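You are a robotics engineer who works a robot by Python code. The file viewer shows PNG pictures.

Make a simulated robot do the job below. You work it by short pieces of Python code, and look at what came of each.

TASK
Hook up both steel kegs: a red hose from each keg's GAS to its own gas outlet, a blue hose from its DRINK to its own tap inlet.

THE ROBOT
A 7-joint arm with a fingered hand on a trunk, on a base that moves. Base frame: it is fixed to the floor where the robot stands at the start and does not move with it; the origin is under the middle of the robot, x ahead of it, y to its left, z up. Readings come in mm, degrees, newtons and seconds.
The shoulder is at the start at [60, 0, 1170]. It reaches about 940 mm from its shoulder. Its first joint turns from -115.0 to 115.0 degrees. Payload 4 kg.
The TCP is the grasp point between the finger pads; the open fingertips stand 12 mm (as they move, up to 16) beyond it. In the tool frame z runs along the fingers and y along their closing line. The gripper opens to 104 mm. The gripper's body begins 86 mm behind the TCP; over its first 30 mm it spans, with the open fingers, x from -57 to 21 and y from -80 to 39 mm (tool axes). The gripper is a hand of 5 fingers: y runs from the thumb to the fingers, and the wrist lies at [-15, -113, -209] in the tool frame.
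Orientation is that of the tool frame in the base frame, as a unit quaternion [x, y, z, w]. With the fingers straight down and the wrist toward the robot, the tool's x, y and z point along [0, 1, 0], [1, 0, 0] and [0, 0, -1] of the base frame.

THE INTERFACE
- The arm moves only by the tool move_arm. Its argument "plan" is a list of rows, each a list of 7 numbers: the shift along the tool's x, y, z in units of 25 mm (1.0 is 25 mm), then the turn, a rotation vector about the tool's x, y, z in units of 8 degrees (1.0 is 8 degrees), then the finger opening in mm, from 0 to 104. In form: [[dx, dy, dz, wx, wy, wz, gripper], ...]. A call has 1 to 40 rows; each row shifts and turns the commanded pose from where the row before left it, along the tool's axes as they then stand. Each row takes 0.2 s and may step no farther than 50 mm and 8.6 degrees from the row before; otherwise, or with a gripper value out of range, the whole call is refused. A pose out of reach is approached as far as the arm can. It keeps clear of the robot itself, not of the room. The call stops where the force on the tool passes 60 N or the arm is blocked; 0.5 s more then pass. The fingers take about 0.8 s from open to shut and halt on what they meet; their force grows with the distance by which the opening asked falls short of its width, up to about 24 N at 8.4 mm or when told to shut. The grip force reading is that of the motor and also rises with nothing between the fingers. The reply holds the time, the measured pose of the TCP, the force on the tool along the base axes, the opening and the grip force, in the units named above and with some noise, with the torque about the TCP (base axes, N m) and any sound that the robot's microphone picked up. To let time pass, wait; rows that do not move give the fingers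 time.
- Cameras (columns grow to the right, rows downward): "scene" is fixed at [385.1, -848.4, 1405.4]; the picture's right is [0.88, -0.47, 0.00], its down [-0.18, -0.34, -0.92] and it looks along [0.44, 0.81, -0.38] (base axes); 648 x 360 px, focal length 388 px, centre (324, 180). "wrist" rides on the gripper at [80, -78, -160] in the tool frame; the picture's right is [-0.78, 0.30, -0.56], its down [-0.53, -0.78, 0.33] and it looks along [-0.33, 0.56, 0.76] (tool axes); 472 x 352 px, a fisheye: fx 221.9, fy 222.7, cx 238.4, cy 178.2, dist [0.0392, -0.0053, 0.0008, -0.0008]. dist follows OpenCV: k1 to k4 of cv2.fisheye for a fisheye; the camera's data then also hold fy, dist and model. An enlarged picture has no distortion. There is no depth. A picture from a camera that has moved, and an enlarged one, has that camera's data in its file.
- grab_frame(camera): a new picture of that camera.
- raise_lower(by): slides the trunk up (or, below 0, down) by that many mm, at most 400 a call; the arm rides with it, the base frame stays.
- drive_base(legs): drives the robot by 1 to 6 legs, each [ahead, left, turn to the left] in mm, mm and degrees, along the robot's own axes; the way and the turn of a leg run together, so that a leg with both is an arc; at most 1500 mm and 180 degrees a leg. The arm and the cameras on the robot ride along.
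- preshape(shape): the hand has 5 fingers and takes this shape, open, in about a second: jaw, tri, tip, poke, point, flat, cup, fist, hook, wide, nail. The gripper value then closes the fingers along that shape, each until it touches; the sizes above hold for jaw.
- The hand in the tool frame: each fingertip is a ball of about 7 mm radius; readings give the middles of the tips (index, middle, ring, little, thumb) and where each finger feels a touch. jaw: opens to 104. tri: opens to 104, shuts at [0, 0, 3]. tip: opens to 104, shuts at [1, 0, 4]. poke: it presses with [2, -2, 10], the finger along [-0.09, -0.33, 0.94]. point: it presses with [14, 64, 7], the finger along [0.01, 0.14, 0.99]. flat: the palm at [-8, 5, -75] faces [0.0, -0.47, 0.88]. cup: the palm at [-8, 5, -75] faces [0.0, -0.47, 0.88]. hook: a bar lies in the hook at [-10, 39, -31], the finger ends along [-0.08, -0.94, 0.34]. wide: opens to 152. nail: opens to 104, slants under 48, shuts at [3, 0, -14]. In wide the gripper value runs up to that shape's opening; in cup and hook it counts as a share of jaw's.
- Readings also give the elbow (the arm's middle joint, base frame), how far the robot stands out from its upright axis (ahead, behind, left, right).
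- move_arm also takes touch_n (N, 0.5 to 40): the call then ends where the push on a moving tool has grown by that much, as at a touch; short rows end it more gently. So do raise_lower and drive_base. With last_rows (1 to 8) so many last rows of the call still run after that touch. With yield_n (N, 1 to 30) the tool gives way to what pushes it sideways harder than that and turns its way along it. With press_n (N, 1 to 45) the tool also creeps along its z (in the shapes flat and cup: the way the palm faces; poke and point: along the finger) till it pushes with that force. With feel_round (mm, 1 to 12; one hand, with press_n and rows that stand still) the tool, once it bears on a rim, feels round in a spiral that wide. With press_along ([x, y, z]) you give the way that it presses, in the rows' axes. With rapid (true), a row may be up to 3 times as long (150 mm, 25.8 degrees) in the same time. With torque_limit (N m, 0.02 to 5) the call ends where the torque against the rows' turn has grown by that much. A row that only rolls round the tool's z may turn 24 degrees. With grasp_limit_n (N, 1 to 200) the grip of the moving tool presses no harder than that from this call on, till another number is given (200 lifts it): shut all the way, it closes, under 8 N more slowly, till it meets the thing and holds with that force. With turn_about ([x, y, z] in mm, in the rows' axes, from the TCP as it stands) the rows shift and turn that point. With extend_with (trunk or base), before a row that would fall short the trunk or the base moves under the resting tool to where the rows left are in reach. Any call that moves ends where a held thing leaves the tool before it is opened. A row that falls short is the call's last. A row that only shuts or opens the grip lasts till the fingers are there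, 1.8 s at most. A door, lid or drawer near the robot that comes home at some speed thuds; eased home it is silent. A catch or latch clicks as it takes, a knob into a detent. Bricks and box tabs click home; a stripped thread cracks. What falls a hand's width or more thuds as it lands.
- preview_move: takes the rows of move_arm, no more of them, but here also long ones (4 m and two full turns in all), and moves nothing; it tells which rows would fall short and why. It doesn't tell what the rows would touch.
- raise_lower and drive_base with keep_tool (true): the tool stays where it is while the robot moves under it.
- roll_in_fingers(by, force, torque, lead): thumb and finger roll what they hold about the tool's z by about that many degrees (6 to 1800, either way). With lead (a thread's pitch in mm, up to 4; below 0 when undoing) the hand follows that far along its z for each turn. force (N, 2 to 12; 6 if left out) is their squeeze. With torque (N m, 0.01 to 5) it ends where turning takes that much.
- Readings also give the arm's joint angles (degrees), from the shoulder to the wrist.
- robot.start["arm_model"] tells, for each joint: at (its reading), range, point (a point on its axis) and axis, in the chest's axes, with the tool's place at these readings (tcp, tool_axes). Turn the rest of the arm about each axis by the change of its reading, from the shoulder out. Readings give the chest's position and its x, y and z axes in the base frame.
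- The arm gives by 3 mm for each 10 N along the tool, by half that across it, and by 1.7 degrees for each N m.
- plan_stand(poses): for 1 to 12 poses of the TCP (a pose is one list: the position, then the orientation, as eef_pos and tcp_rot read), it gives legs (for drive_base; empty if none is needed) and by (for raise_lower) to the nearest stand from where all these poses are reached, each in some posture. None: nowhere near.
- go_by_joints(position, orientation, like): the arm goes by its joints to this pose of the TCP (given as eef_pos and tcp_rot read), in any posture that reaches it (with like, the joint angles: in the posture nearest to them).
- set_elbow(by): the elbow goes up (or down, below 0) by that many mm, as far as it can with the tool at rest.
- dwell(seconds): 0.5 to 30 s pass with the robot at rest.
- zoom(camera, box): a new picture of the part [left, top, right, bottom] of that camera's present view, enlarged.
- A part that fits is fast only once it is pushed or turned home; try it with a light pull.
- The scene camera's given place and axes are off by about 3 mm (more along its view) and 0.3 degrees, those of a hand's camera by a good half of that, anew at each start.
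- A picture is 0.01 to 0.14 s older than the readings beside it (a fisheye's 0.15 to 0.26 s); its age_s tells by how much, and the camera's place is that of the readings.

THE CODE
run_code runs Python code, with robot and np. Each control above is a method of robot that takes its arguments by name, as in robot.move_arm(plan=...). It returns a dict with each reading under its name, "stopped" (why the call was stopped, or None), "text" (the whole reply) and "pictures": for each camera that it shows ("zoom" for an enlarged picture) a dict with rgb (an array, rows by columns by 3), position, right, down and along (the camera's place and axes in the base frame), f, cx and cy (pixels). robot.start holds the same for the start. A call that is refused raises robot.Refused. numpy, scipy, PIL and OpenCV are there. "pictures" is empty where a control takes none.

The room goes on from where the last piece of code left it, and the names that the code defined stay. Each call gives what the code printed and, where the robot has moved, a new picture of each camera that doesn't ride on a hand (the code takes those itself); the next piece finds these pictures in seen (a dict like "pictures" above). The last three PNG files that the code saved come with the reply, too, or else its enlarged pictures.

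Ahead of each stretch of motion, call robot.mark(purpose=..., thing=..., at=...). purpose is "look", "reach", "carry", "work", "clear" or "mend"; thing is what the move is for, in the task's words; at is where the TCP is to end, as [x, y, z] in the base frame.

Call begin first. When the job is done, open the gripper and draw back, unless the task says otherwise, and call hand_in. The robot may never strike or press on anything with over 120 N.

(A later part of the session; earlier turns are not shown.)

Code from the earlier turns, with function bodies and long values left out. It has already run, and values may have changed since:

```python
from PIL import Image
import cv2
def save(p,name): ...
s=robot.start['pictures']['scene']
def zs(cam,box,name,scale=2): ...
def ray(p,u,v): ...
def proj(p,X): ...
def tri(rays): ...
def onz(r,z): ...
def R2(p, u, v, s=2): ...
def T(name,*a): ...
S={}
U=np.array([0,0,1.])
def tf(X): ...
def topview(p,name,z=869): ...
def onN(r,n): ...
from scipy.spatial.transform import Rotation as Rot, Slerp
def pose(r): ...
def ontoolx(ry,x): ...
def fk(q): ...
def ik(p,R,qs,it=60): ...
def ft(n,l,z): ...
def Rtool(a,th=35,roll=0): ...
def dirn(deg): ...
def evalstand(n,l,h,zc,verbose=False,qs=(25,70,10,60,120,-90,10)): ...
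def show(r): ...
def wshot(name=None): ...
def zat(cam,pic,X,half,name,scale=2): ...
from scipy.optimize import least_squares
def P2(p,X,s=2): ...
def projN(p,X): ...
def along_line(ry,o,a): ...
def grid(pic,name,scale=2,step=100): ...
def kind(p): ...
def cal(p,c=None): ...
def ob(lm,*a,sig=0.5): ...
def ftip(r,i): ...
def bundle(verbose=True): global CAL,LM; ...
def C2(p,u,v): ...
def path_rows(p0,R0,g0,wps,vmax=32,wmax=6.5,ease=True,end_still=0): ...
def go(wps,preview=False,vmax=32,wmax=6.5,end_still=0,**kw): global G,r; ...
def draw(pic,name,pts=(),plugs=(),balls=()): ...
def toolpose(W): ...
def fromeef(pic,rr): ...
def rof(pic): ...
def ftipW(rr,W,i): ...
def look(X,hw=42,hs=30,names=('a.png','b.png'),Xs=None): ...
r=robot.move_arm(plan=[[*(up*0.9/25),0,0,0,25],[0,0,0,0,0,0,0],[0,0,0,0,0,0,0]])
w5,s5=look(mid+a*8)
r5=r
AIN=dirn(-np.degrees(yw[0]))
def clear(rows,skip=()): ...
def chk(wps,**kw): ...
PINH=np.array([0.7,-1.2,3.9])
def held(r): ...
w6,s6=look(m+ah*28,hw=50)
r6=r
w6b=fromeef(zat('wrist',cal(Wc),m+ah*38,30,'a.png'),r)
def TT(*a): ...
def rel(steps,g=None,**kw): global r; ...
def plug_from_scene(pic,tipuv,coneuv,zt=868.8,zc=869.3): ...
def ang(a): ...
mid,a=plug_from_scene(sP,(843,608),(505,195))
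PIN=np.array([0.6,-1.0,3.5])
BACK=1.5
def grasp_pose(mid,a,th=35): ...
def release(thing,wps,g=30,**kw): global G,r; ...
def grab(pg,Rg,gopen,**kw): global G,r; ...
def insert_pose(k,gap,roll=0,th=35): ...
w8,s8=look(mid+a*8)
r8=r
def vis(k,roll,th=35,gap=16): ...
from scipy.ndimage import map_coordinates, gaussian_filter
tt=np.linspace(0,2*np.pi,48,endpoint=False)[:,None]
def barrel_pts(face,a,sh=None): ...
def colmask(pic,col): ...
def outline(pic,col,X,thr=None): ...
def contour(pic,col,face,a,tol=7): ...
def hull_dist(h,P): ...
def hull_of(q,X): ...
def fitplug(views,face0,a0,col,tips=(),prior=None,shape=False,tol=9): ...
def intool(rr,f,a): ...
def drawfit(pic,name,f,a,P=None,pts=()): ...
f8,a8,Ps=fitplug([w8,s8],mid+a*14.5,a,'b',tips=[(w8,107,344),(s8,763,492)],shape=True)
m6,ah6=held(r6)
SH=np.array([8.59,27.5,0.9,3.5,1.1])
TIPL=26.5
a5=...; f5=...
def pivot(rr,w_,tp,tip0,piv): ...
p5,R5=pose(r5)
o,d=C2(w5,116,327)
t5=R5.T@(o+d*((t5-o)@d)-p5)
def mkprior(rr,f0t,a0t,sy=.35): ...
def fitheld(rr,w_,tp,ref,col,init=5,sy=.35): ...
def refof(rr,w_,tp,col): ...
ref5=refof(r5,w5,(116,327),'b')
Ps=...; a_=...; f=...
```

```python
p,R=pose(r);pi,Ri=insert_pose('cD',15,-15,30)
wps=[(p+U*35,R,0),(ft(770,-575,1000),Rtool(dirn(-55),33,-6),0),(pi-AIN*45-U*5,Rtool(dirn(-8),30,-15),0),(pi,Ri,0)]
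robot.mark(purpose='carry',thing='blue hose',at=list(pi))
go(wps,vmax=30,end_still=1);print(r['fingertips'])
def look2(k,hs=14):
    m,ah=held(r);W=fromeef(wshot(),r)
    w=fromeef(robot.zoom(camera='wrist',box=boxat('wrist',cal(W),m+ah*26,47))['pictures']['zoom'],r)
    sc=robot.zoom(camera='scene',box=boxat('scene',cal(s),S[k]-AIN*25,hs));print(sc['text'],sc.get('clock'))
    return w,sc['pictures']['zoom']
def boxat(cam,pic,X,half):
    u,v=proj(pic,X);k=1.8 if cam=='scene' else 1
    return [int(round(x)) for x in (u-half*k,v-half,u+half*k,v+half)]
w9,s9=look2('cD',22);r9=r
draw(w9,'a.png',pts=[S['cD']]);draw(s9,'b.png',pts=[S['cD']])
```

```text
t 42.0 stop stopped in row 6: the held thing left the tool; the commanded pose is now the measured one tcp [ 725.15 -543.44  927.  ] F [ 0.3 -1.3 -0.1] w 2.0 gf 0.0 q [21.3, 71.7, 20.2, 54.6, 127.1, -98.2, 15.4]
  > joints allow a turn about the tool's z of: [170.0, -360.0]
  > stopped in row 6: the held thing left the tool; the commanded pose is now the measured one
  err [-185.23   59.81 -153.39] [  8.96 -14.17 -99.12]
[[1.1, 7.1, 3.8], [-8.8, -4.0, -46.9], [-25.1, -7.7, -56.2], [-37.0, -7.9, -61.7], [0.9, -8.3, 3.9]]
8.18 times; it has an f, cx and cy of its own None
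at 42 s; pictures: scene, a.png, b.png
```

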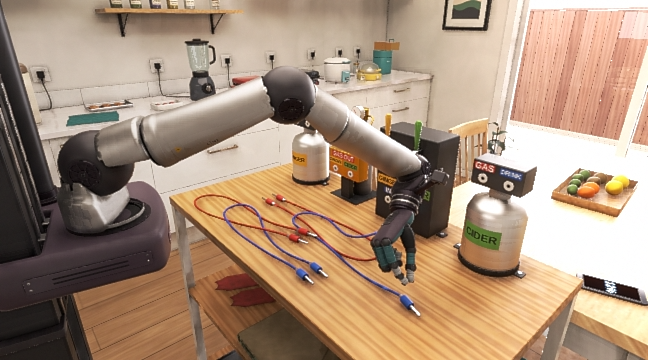

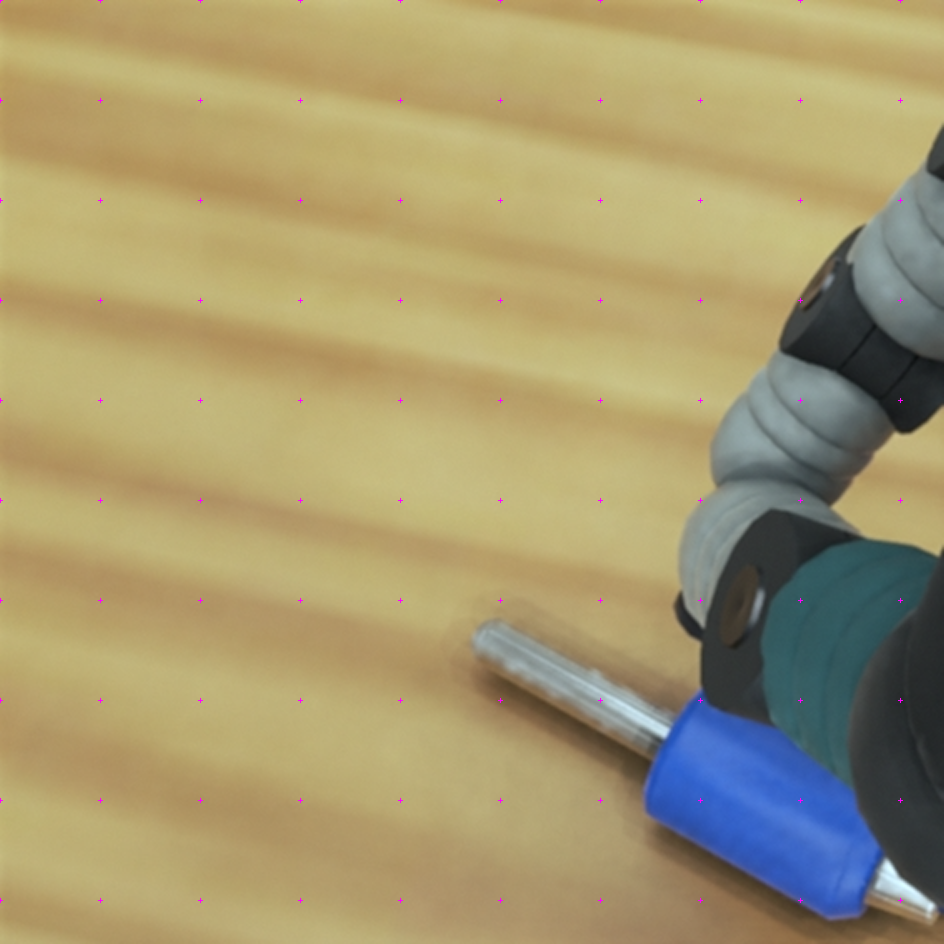

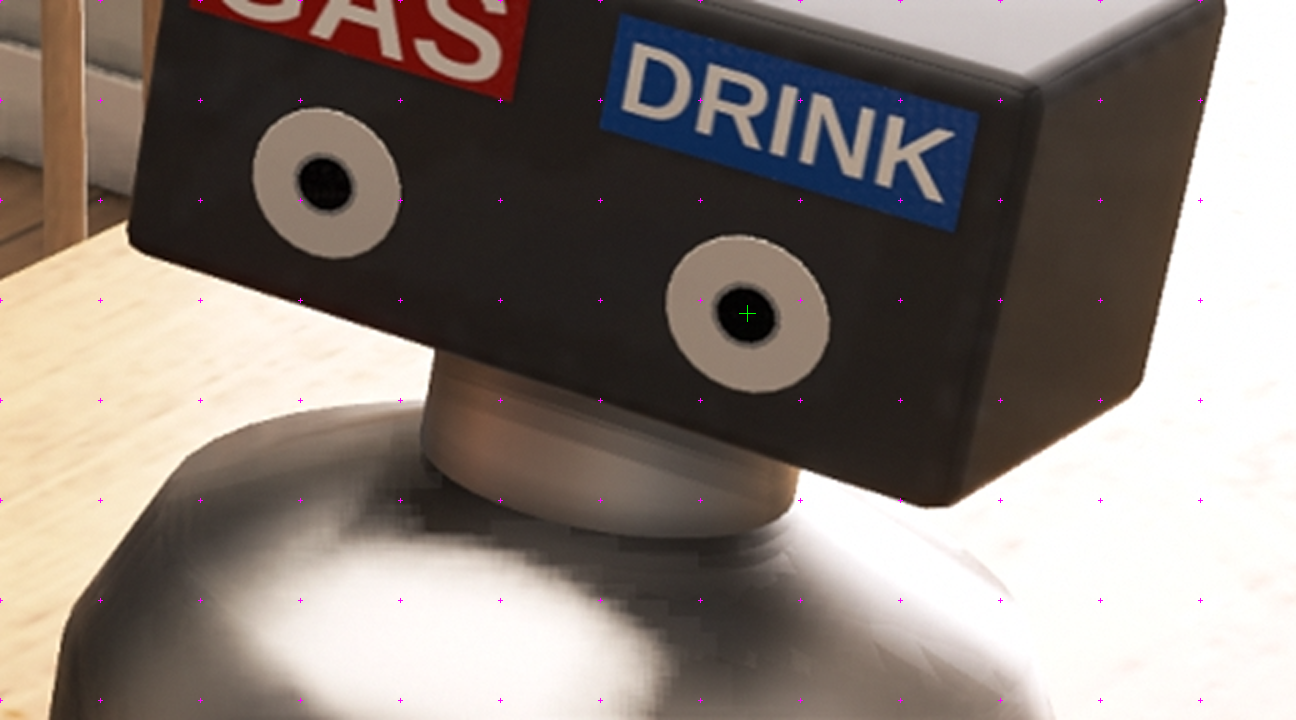

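```python
sP=zat('scene',cal(s),ft(722,-552,880),24,'b.png');draw(sP,'b.png')
W=fromeef(wshot(),r);wP=fromeef(zat('wrist',cal(W),ft(724,-555,869),40,'a.png'),r);draw(wP,'a.png')
sF=zat('scene',cal(s),pose(r)[0]+U*8,16,'c.png');draw(sF,'c.png',balls=[ftip(r,0),ftip(r,4)])
```

```text
at 42 s; pictures: b.png, a.png, c.png
```

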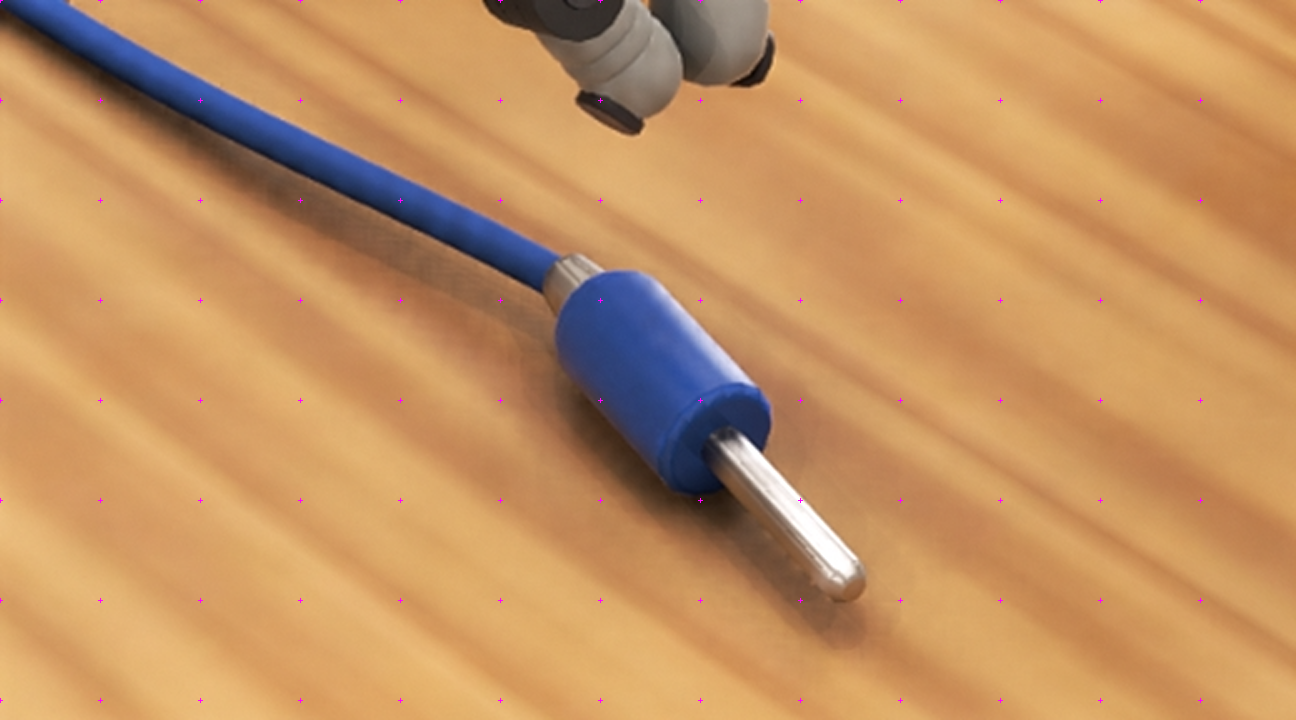

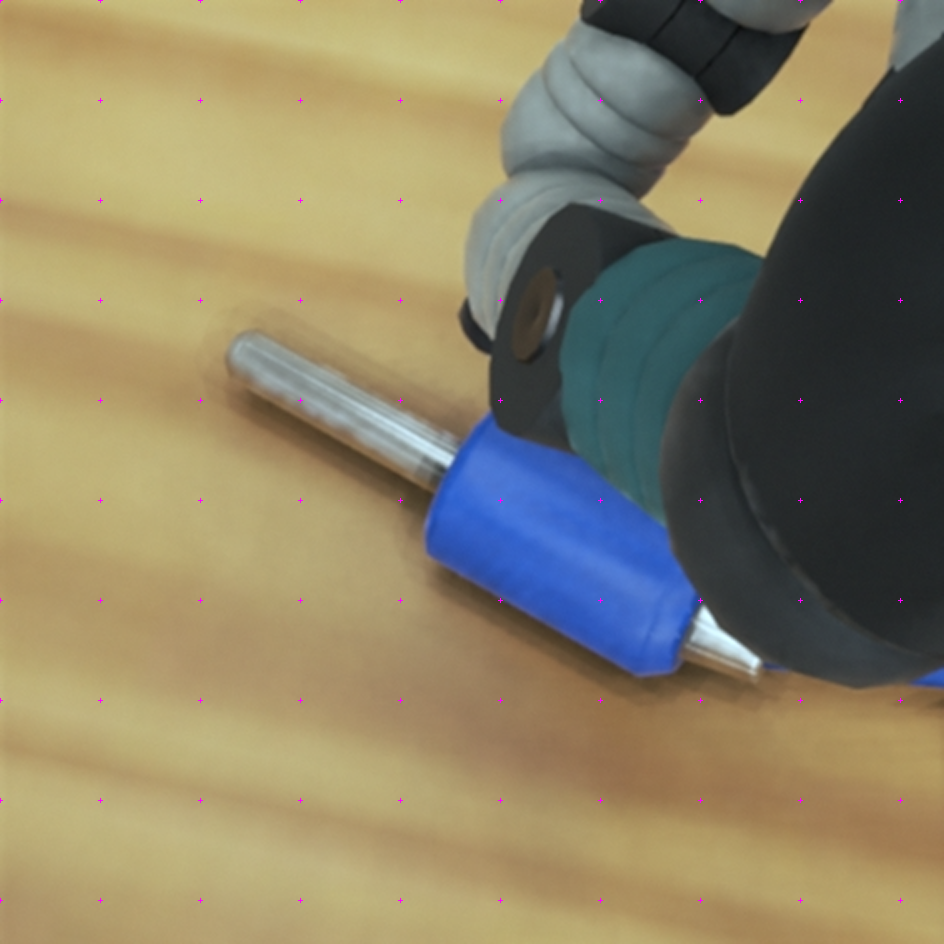

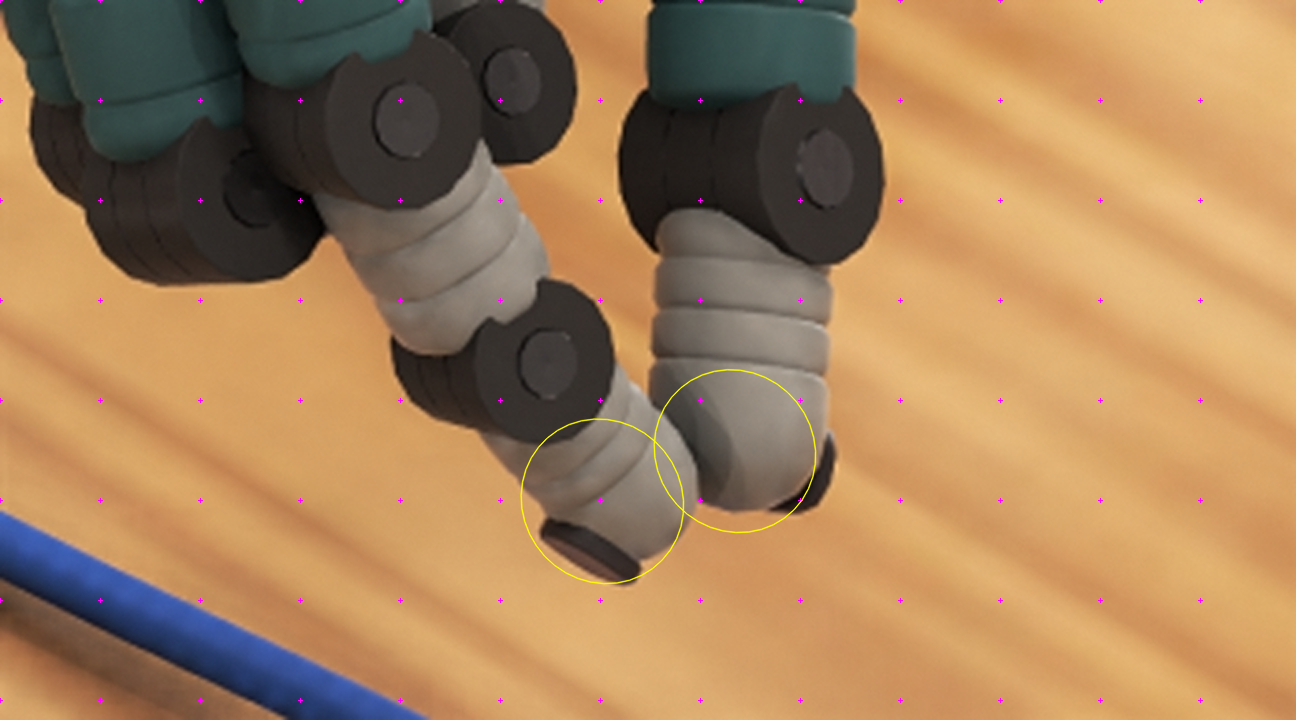

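```python
mid,a=plug_from_scene(sP,(838,574),(563,277))
print(tf(TT((sP,838,574),(wP,255,358))[0]),tf(mid+a*41.5))
TH=12
def grasp_pose(mid,a,th): Rg=Rtool(a,th);return mid-a*BACK-Rg@PIN,Rg
BACK=0.5
pg,Rg=grasp_pose(mid,a,TH)
G=28.
pi,Ri=insert_pose('cD',15,-10,TH)
chk([(pg+U*20,Rg,28),(pg,Rg,28),(pg+U*35,Rg,0),(ft(770,-575,1000),Rtool(dirn(-55),TH,-4),0),(pi-AIN*45-U*5,Rtool(dirn(-8),TH,-10),0),(pi,Ri,0),(insert_pose('cD',-31,-10,TH)[0],Ri,0)]);G=0.
```

```text
mid [ 731.72 -545.76  869.  ] dir -107.4 len 63.1
[ 719.11 -582.27  867.63] [ 719.28 -585.36  869.  ]
clearance [(('thumb', 'cHead'), 25), (('knuck', 'cHead'), 29), (('knuck', 'table'), 30), (('wrist', 'tapC'), 39), (('palm', 'cHead'), 40), (('wrist', 'cKeg'), 44)] q [ 25.  68.  41.  38.  95. -66. -86.]
26 every row is in reach
at 42 s; pictures: scene
```

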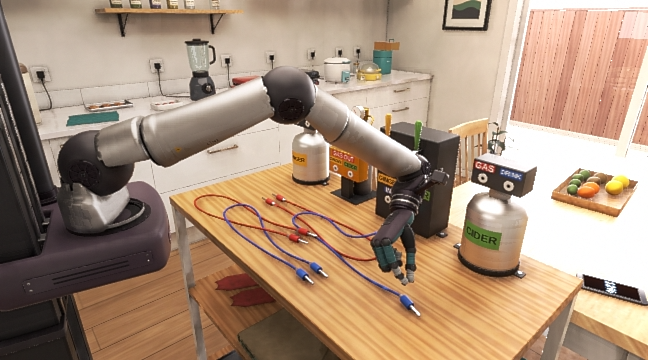

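```python
robot.mark(purpose='mend',thing='blue hose',at=list(pg))
G=28.
go([(pg+U*20,Rg,28)],vmax=20,end_still=2)
w8,s8=look(mid+a*8+U*5);r8=r
for pic,nm in ((w8,'a.png'),(s8,'b.png')): draw(pic,nm,plugs=[(mid,a)],balls=[ftip(r,0),ftip(r,4)])
f,a_,Ps=fitplug([w8],mid+a*14,a,'b',prior=lambda f,a:np.tile([(f[2]-869.2)/1.,a[2]*57/1.],40));print(tf(f-a_*13.75),ang(a_))
```

```text
t 43.9 stop None tcp [ 729.97 -544.32  893.3 ] F [ 0.2 -0.6  0. ] w 25.4 gf 0.0 q [29.2, 77.9, 28.1, 42.0, 137.1, -101.4, 1.8]
  > mean force: [0.17, 0.03, 0.05]
  > joints allow a turn about the tool's z of: [180.0, -350.0]
  err [-1.34 -0.59  1.  ] [-0.2  -0.19 -0.26]
[ 730.07 -545.56  869.27] -107.83897388174603
at 44 s; pictures: scene, a.png, b.png
```

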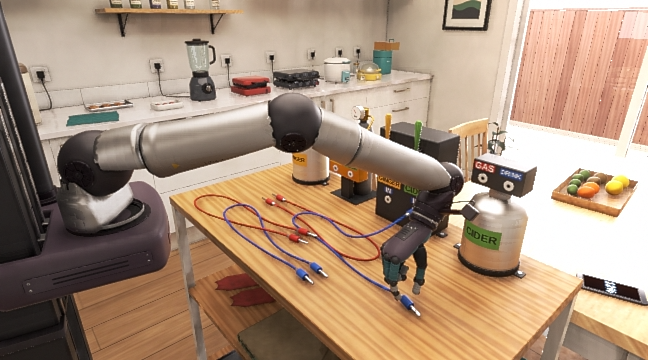

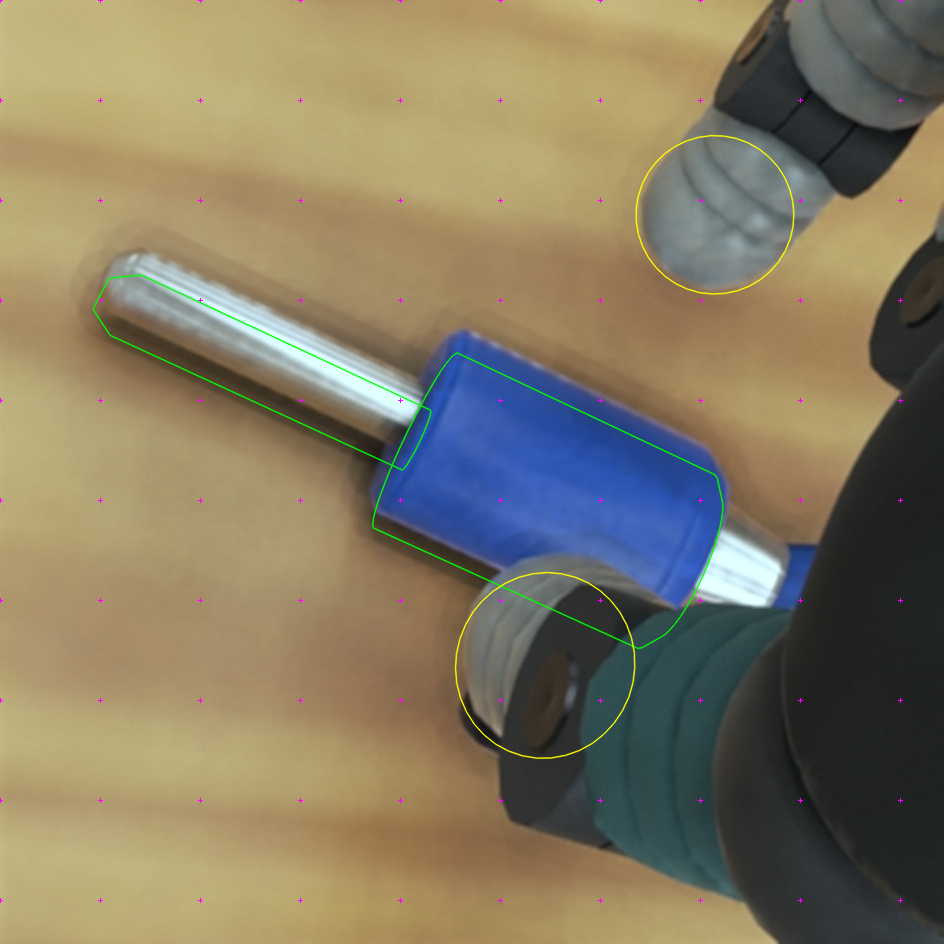

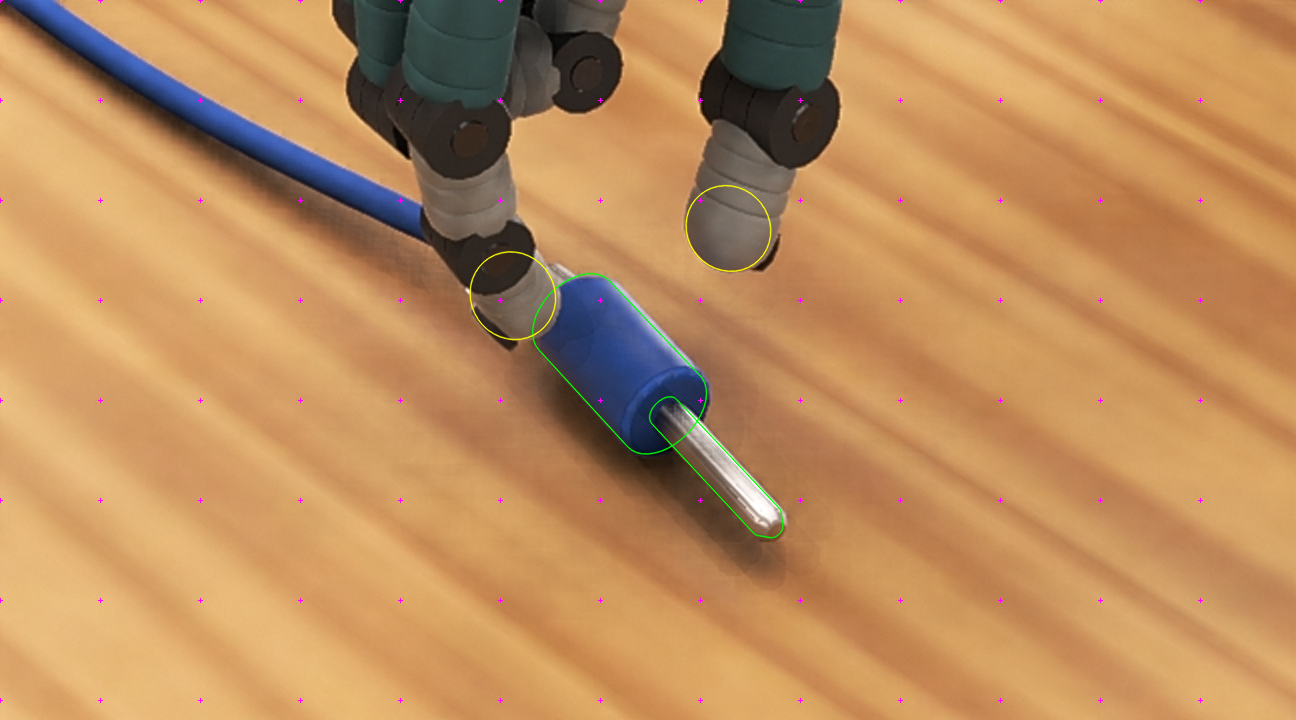

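```python
mid=f-a_*13.75;mid[2]=869;a=a_*[1,1,0];a/=np.linalg.norm(a)
pg,Rg=grasp_pose(mid,a,TH)
go([(pg-U*2.5,Rg,28)],vmax=8,touch_n=4);print(r['fingertips'])
p,R=pose(r)
r=robot.move_arm(plan=[[0,0,0,0,0,0,0.]]*3,grasp_limit_n=12,press_n=4,press_along=list(R.T@-U));G=0.;show(r);print(r['fingertips'])
w8,s8=look(mid+a*10,hs=18);r8=r
f,a_,Ps=fitplug([w8],mid+a*14,a,'b');print(*intool(r,f,a_))
drawfit(w8,'a.png',f,a_,Ps[0]);draw(s8,'b.png',plugs=[(mid,a)])
```

```text
t 45.8 stop stopped in row 5: the force on the tool changed by as much as was asked; the commanded pose now lies on the row's line, as far along as the tool got tcp [ 732.17 -542.77  873.1 ] F [0.9 0.4 0.4] w 25.1 gf 0.1 q [28.6, 80.7, 28.0, 39.9, 136.7, -101.1, 1.5]
  > touch: [-, -, -, -, [-5.8, -24.4, 12.2]]
  > joints allow a turn about the tool's z of: [180.0, -350.0]
  > stopped in row 5: the force on the tool changed by as much as was asked; the commanded pose now lies on the row's line, as far along as the tool got
  err [2.49 0.76 3.3 ] [0.07 0.21 0.18]
[[0.0, 20.5, 3.4], [-8.8, -4.0, -46.9], [-24.7, -7.1, -55.4], [-37.0, -7.9, -61.7], [0.4, -22.4, 3.1]]
t 47.9 stop None tcp [ 731.59 -543.05  871.5 ] F [0.3 0.6 2.9] w 13.3 gf 12.0 q [28.6, 80.8, 28.1, 39.8, 136.6, -101.0, 1.6]
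  > mean force: [0.52, 0.13, 3.48]
  > touch: [[2.8, 8.4, 4.7], -, -, -, [-1.6, -10.4, 4.9]]
  > joints allow a turn about the tool's z of: [180.0, -350.0]
[[2.2, 11.8, 4.0], [-9.6, -2.6, -56.5], [-25.3, -6.2, -63.5], [-35.9, -6.7, -70.6], [0.4, -15.2, 2.7]]
face [17.57 -2.47  2.58] tip [43.74 -4.1   6.4 ] pitch 26.7 yaw -3.5
at 48 s; pictures: scene, a.png, b.png
```

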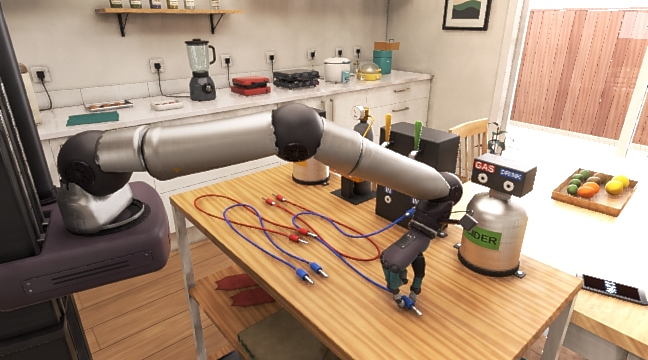

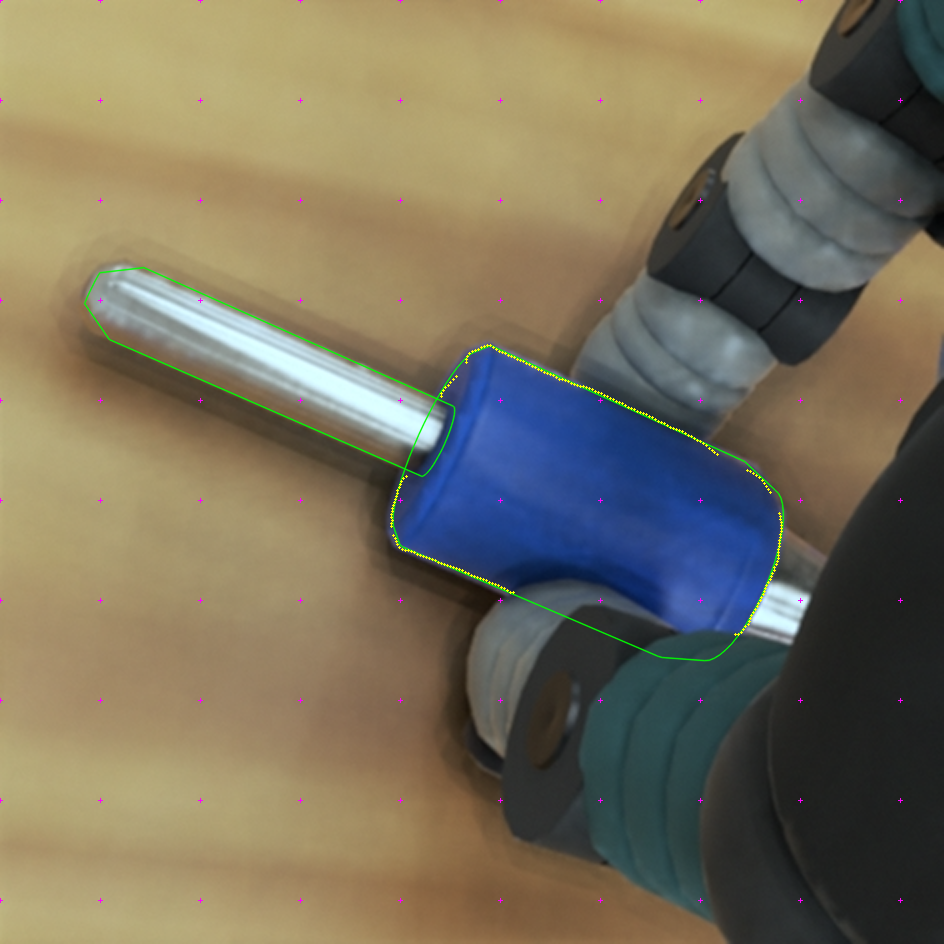

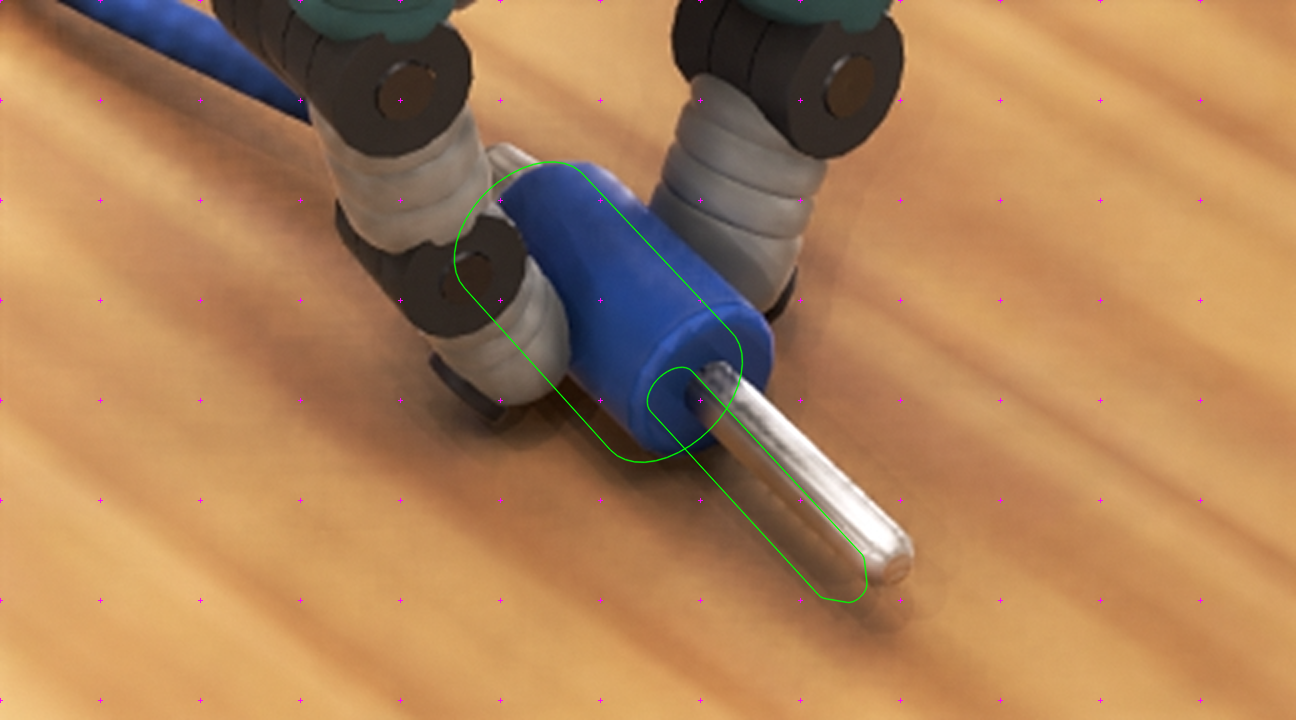

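```python
rel([(0,0,4),(0,0,6),(0,0,0),(0,0,0),(0,0,0)]);print(r['fingertips'])
w9,s9=look(mid+a*10+U*8,hs=18);r9=r
draw(w9,'a.png');draw(s9,'b.png',plugs=[(mid,a)])
```

```text
t 49.0 stop None tcp [ 732.26 -542.79  880.1 ] F [ 0.4 -0.3 -0.1] w 13.3 gf 12.4 q [28.8, 79.8, 28.3, 40.5, 136.7, -101.5, 1.6]
  > mean force: [0.24, -0.13, -0.34]
  > touch: [[2.8, 7.2, 3.7], -, -, -, [0.1, -10.1, 2.7]]
  > joints allow a turn about the tool's z of: [180.0, -350.0]
[[2.2, 11.8, 4.0], [-9.0, -1.7, -59.0], [-25.2, -4.4, -65.0], [-37.3, -6.3, -69.4], [0.4, -15.2, 2.7]]
at 49 s; pictures: scene, a.png, b.png
```

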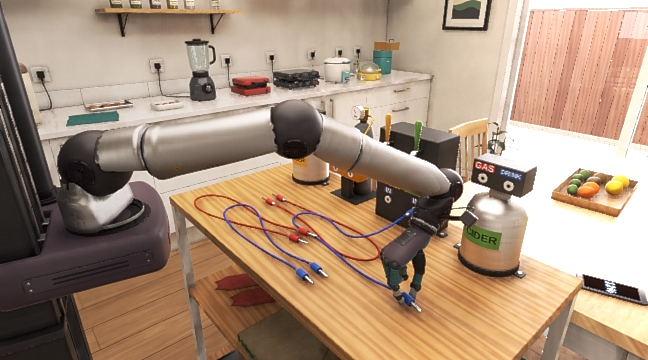

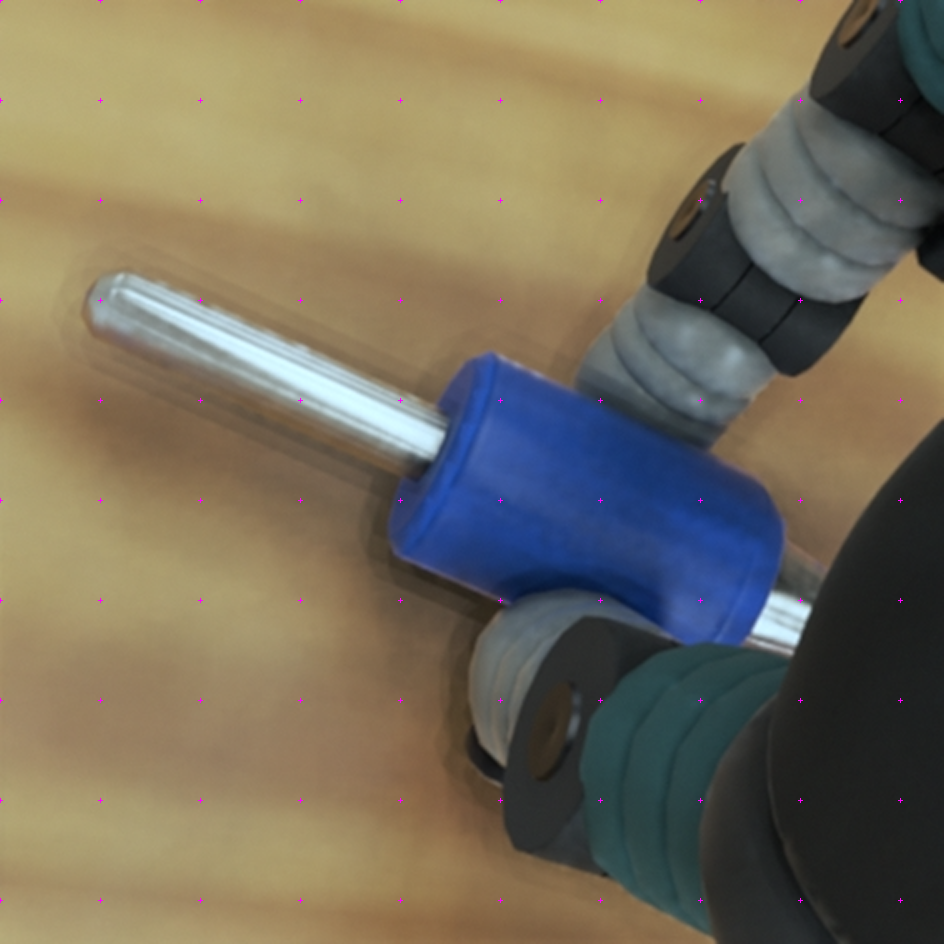

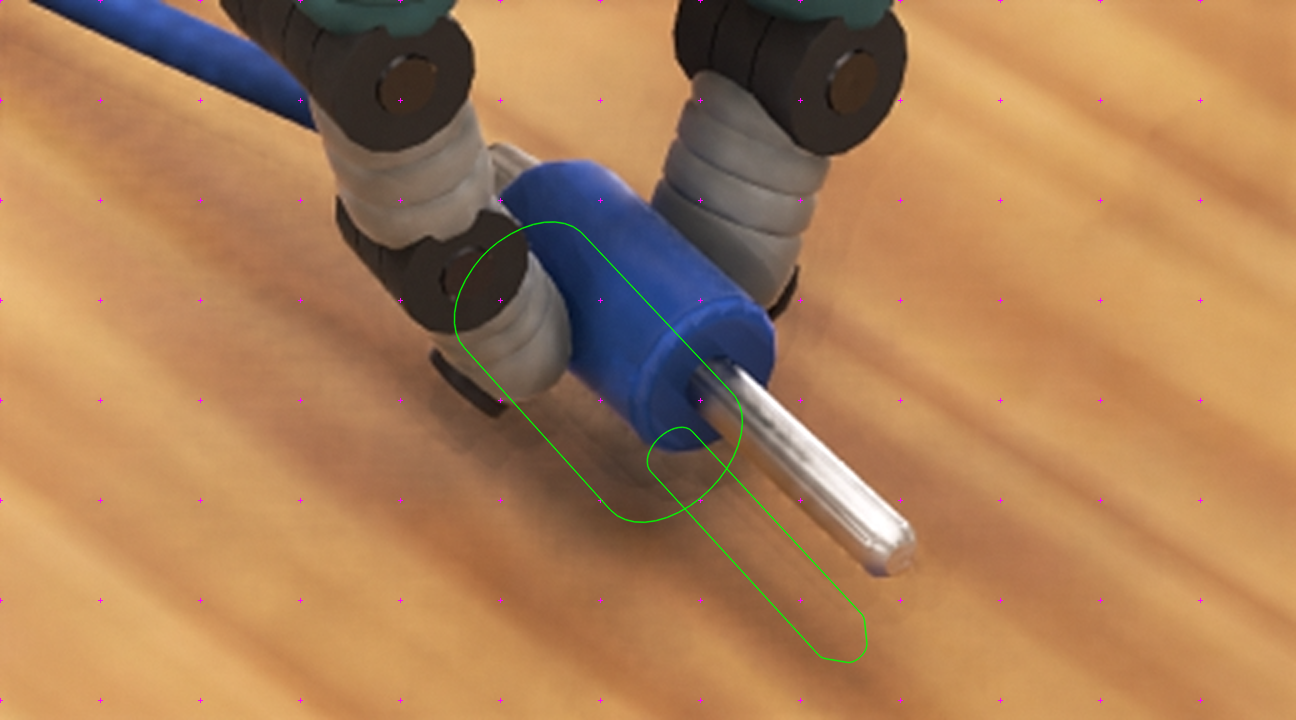

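```python
def held(r): p,R=pose(r);return p+R@PINH,R@np.array([np.cos(np.radians(TH)),0,np.sin(np.radians(TH))])
def intool(rr,f,a):
    p,R=pose(rr);ft_=R.T@(f-p);at=R.T@a;return 'face',ft_,'tip',ft_+at*TIPL,'th %.1f yaw %.1f'%(np.degrees(np.arctan2(at[2],at[0])),np.degrees(np.arcsin(at[1])))
m,ah=held(r)
f,a_,Ps=fitplug([w9,s9],m+ah*14.5,ah,'b',tips=[(w9,122,308),(s9,884,541)]*5,tol=14);print(*intool(r,f,a_))
p,R=pose(r);ref=(R.T@(f-p),R.T@a_)
f2,a2,Ps2=fitheld(r,w9,(122,308),ref,'b',0);print(*intool(r,f2,a2))
def plug_pose(k,gap,roll,ref,dth=0):
    """tool pose that puts the held plug's axis on the socket's, tip end gap mm before it"""
    f0,a0=ref;y=np.array([0,1.,0]);y=y-a0*(y@a0);y/=np.linalg.norm(y);A=np.c_[a0,y,np.cross(a0,y)]
    yw=np.cross(AIN,U);B=np.c_[AIN,yw,np.cross(AIN,yw)]
    Ri=Rot.from_rotvec(AIN*np.radians(roll)).as_matrix()@B@A.T@Rot.from_euler('y',-dth,degrees=True).as_matrix()
    pv=np.array([.8,-1.2,3.5]);s0=(f0-pv)@a0;c0=f0-a0*s0
    return S[k]-AIN*(gap+29.5+s0)-Ri@c0,Ri
pi,Ri=plug_pose('cD',15,-10,ref,2);print(tf(pi),tf(Ri[:,0]),tf(Ri[:,2]))
wps=[(p+U*30,R,0),(ft(770,-575,1000),Rtool(dirn(-55),TH,-4),0),(pi-AIN*45-U*5,Rot.from_euler('z',-8,degrees=True).as_matrix()@Ri,0),(pi,Ri,0)]
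chk(wps+[(pi+AIN*48,Ri,0)])
drawfit(w9,'a.png',f,a_,Ps[0]);drawfit(s9,'b.png',f,a_,Ps[1])
```

```text
face [17.04 -1.39  4.7 ] tip [43.2  -3.2   8.54] th 8.3 yaw -3.9
face [17.04 -1.42  4.45] tip [43.25 -3.2   7.93] th 7.6 yaw -3.8
[ 911.92 -602.69 1079.38] [ 0.99 -0.06  0.12] [ 0.11 -0.18 -0.98]
clearance [(('thumb', 'cHead'), 17), (('knuck', 'cHead'), 25), (('palm', 'cHead'), 34), (('wrist', 'tapC'), 45), (('knuck', 'table'), 52), (('fore', 'tapC'), 53)] q [ 17.  75.  39.  20.  97. -75. -95.]
21 every row is in reach
at 49 s; pictures: scene, a.png, b.png
```

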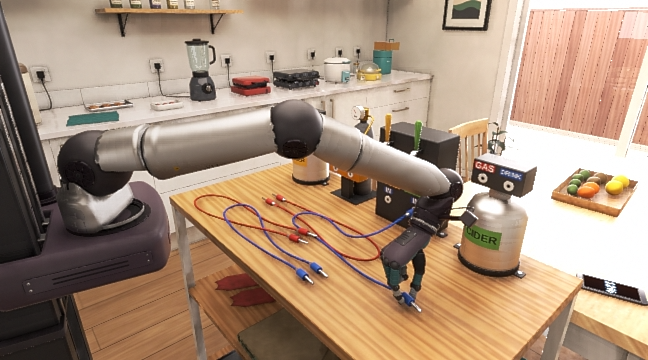

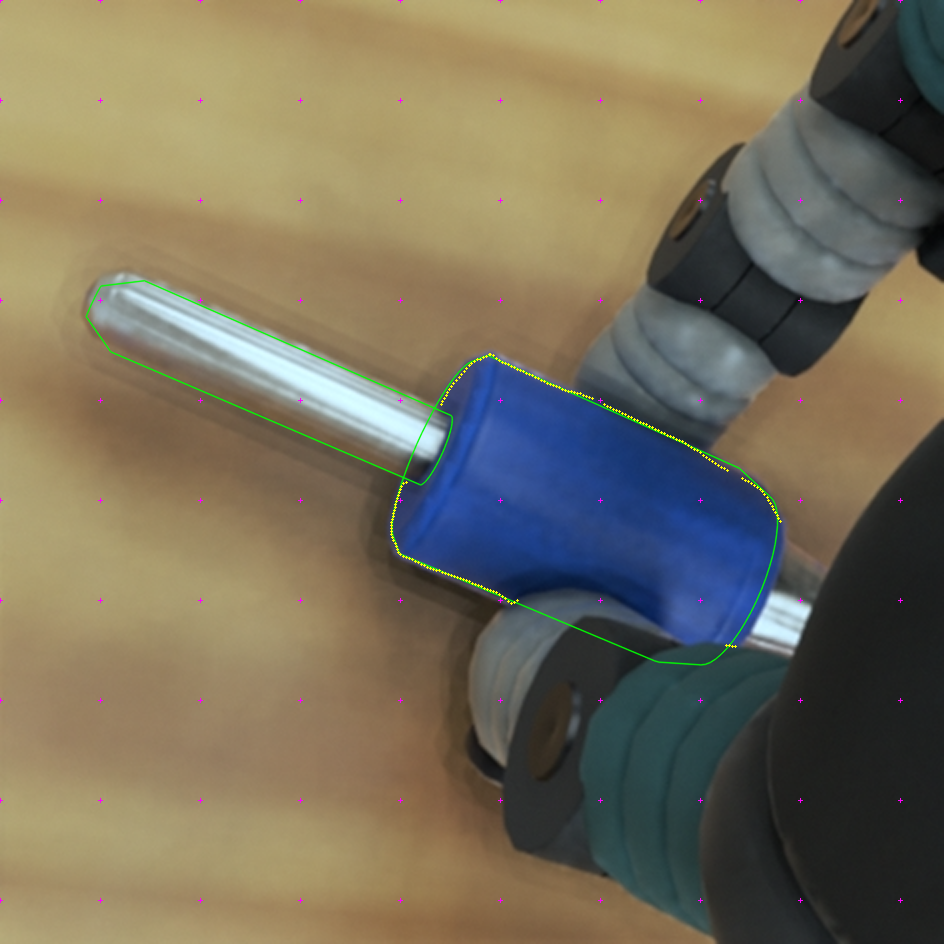

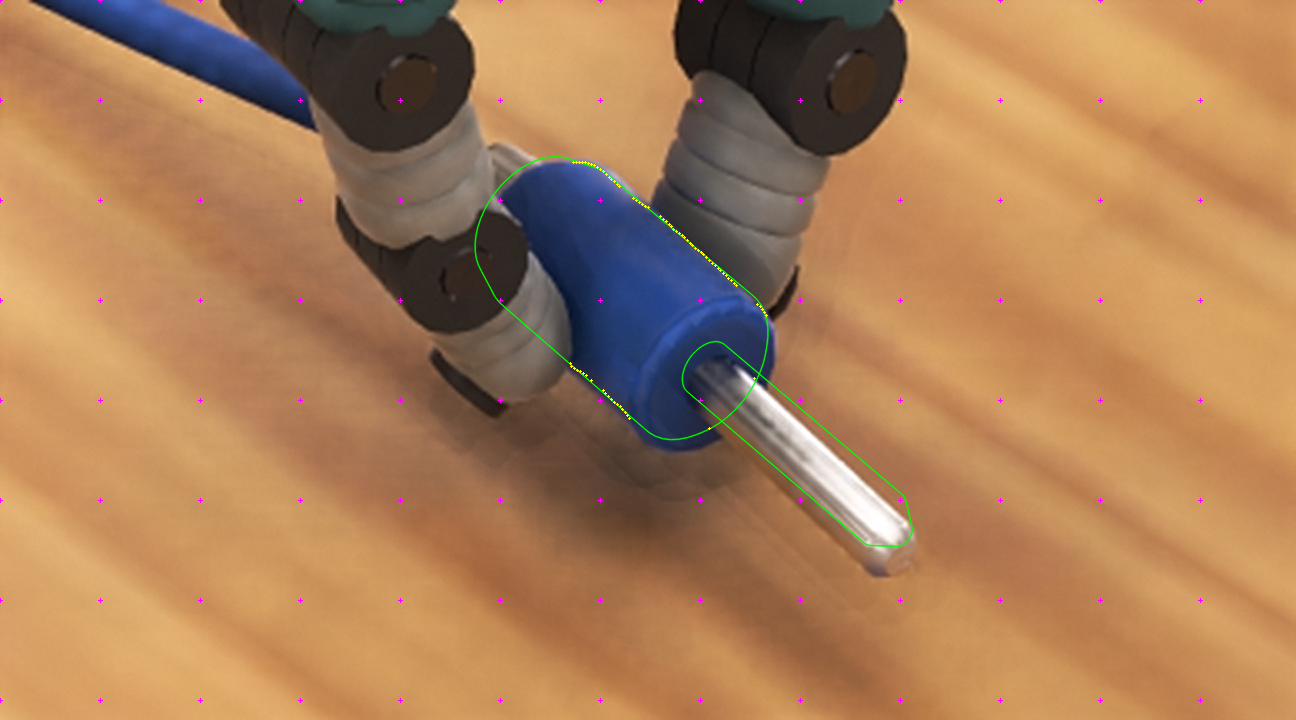

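```python
def ref_from(rr,w_,tw,fw,s_,ts,fs):
    t,e1=TT((w_,*tw),(s_,*ts));f,e2=TT((w_,*fw),(s_,*fs));p,R=pose(rr);a=(t-f)/np.linalg.norm(t-f);print('len',np.linalg.norm(t-f).round(1),e1,e2,tf(a))
    a=R.T@a;o,d=C2(w_,*tw);o=R.T@(o-p);d=R.T@d;t=R.T@(t-p);t=o+d*((t-o)@d);print('tip in tool',t,'axis at pinch',t-a*((t-PINH)@a))
    return t-a*TIPL,a
ref=ref_from(r,w9,(122,308),(434,441),s9,(884,541),(709,379));print(*intool(r,pose(r)[0]+pose(r)[1]@ref[0],pose(r)[1]@ref[1]))
p,R=pose(r)
pi,Ri=plug_pose('cD',15,-10,ref,1);print(tf(pi),tf(Ri[:,0]),tf(Ri[:,2]))
wps=[(p+U*30,R,0),(ft(770,-575,1000),Rtool(dirn(-55),TH,-4),0),(pi-AIN*45-U*5,Rot.from_euler('z',-8,degrees=True).as_matrix()@Ri,0),(pi,Ri,0)]
chk(wps+[(pi+AIN*48,Ri,0)])
robot.mark(purpose='carry',thing='blue hose',at=list(pi))
go(wps,vmax=26,wmax=6,end_still=1);print(r['fingertips'])
w10,s10=look2('cD',22);r10=r
draw(w10,'a.png',pts=[S['cD']]);draw(s10,'b.png',pts=[S['cD']])
```

```text
len 26.8 [0.41, 0.41] [0.45, 0.45] [-0.25 -0.97  0.02]
tip in tool [43.54 -2.19 10.08] axis at pinch [1.16 0.28 1.95]
face [17.56 -0.68  5.09] tip [43.54 -2.19 10.08] th 10.9 yaw -3.3
[ 911.26 -602.22 1078.78] [ 0.98 -0.04  0.18] [ 0.17 -0.18 -0.97]
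clearance [(('thumb', 'cHead'), 19), (('knuck', 'cHead'), 28), (('palm', 'cHead'), 36), (('wrist', 'tapC'), 43), (('knuck', 'table'), 52), (('wrist', 'cKeg'), 54)] q [ 21.  71.  39.  30.  96. -70. -88.]
21 every row is in reach
t 53.8 stop None tcp [ 909.07 -603.3  1079.8 ] F [-0.2  0.3 -0.7] w 12.4 gf 11.9 q [27.9, 59.7, 34.4, 51.6, 99.7, -65.2, -78.8]
  > touch: [[1.3, 7.6, 3.9], -, -, -, [0.7, -10.1, 4.0]]
  > joints allow a turn about the tool's z of: [30.0, -70.0]
  err [-2.19 -1.08  1.02] [ 0.08 -0.12 -0.03]
[[2.2, 11.8, 4.0], [-9.0, -1.7, -59.0], [-24.5, -5.2, -66.1], [-37.3, -6.3, -69.4], [1.5, -14.8, 3.4]]
8.18 times; it has an f, cx and cy of its own None
at 54 s; pictures: scene, a.png, b.png
```

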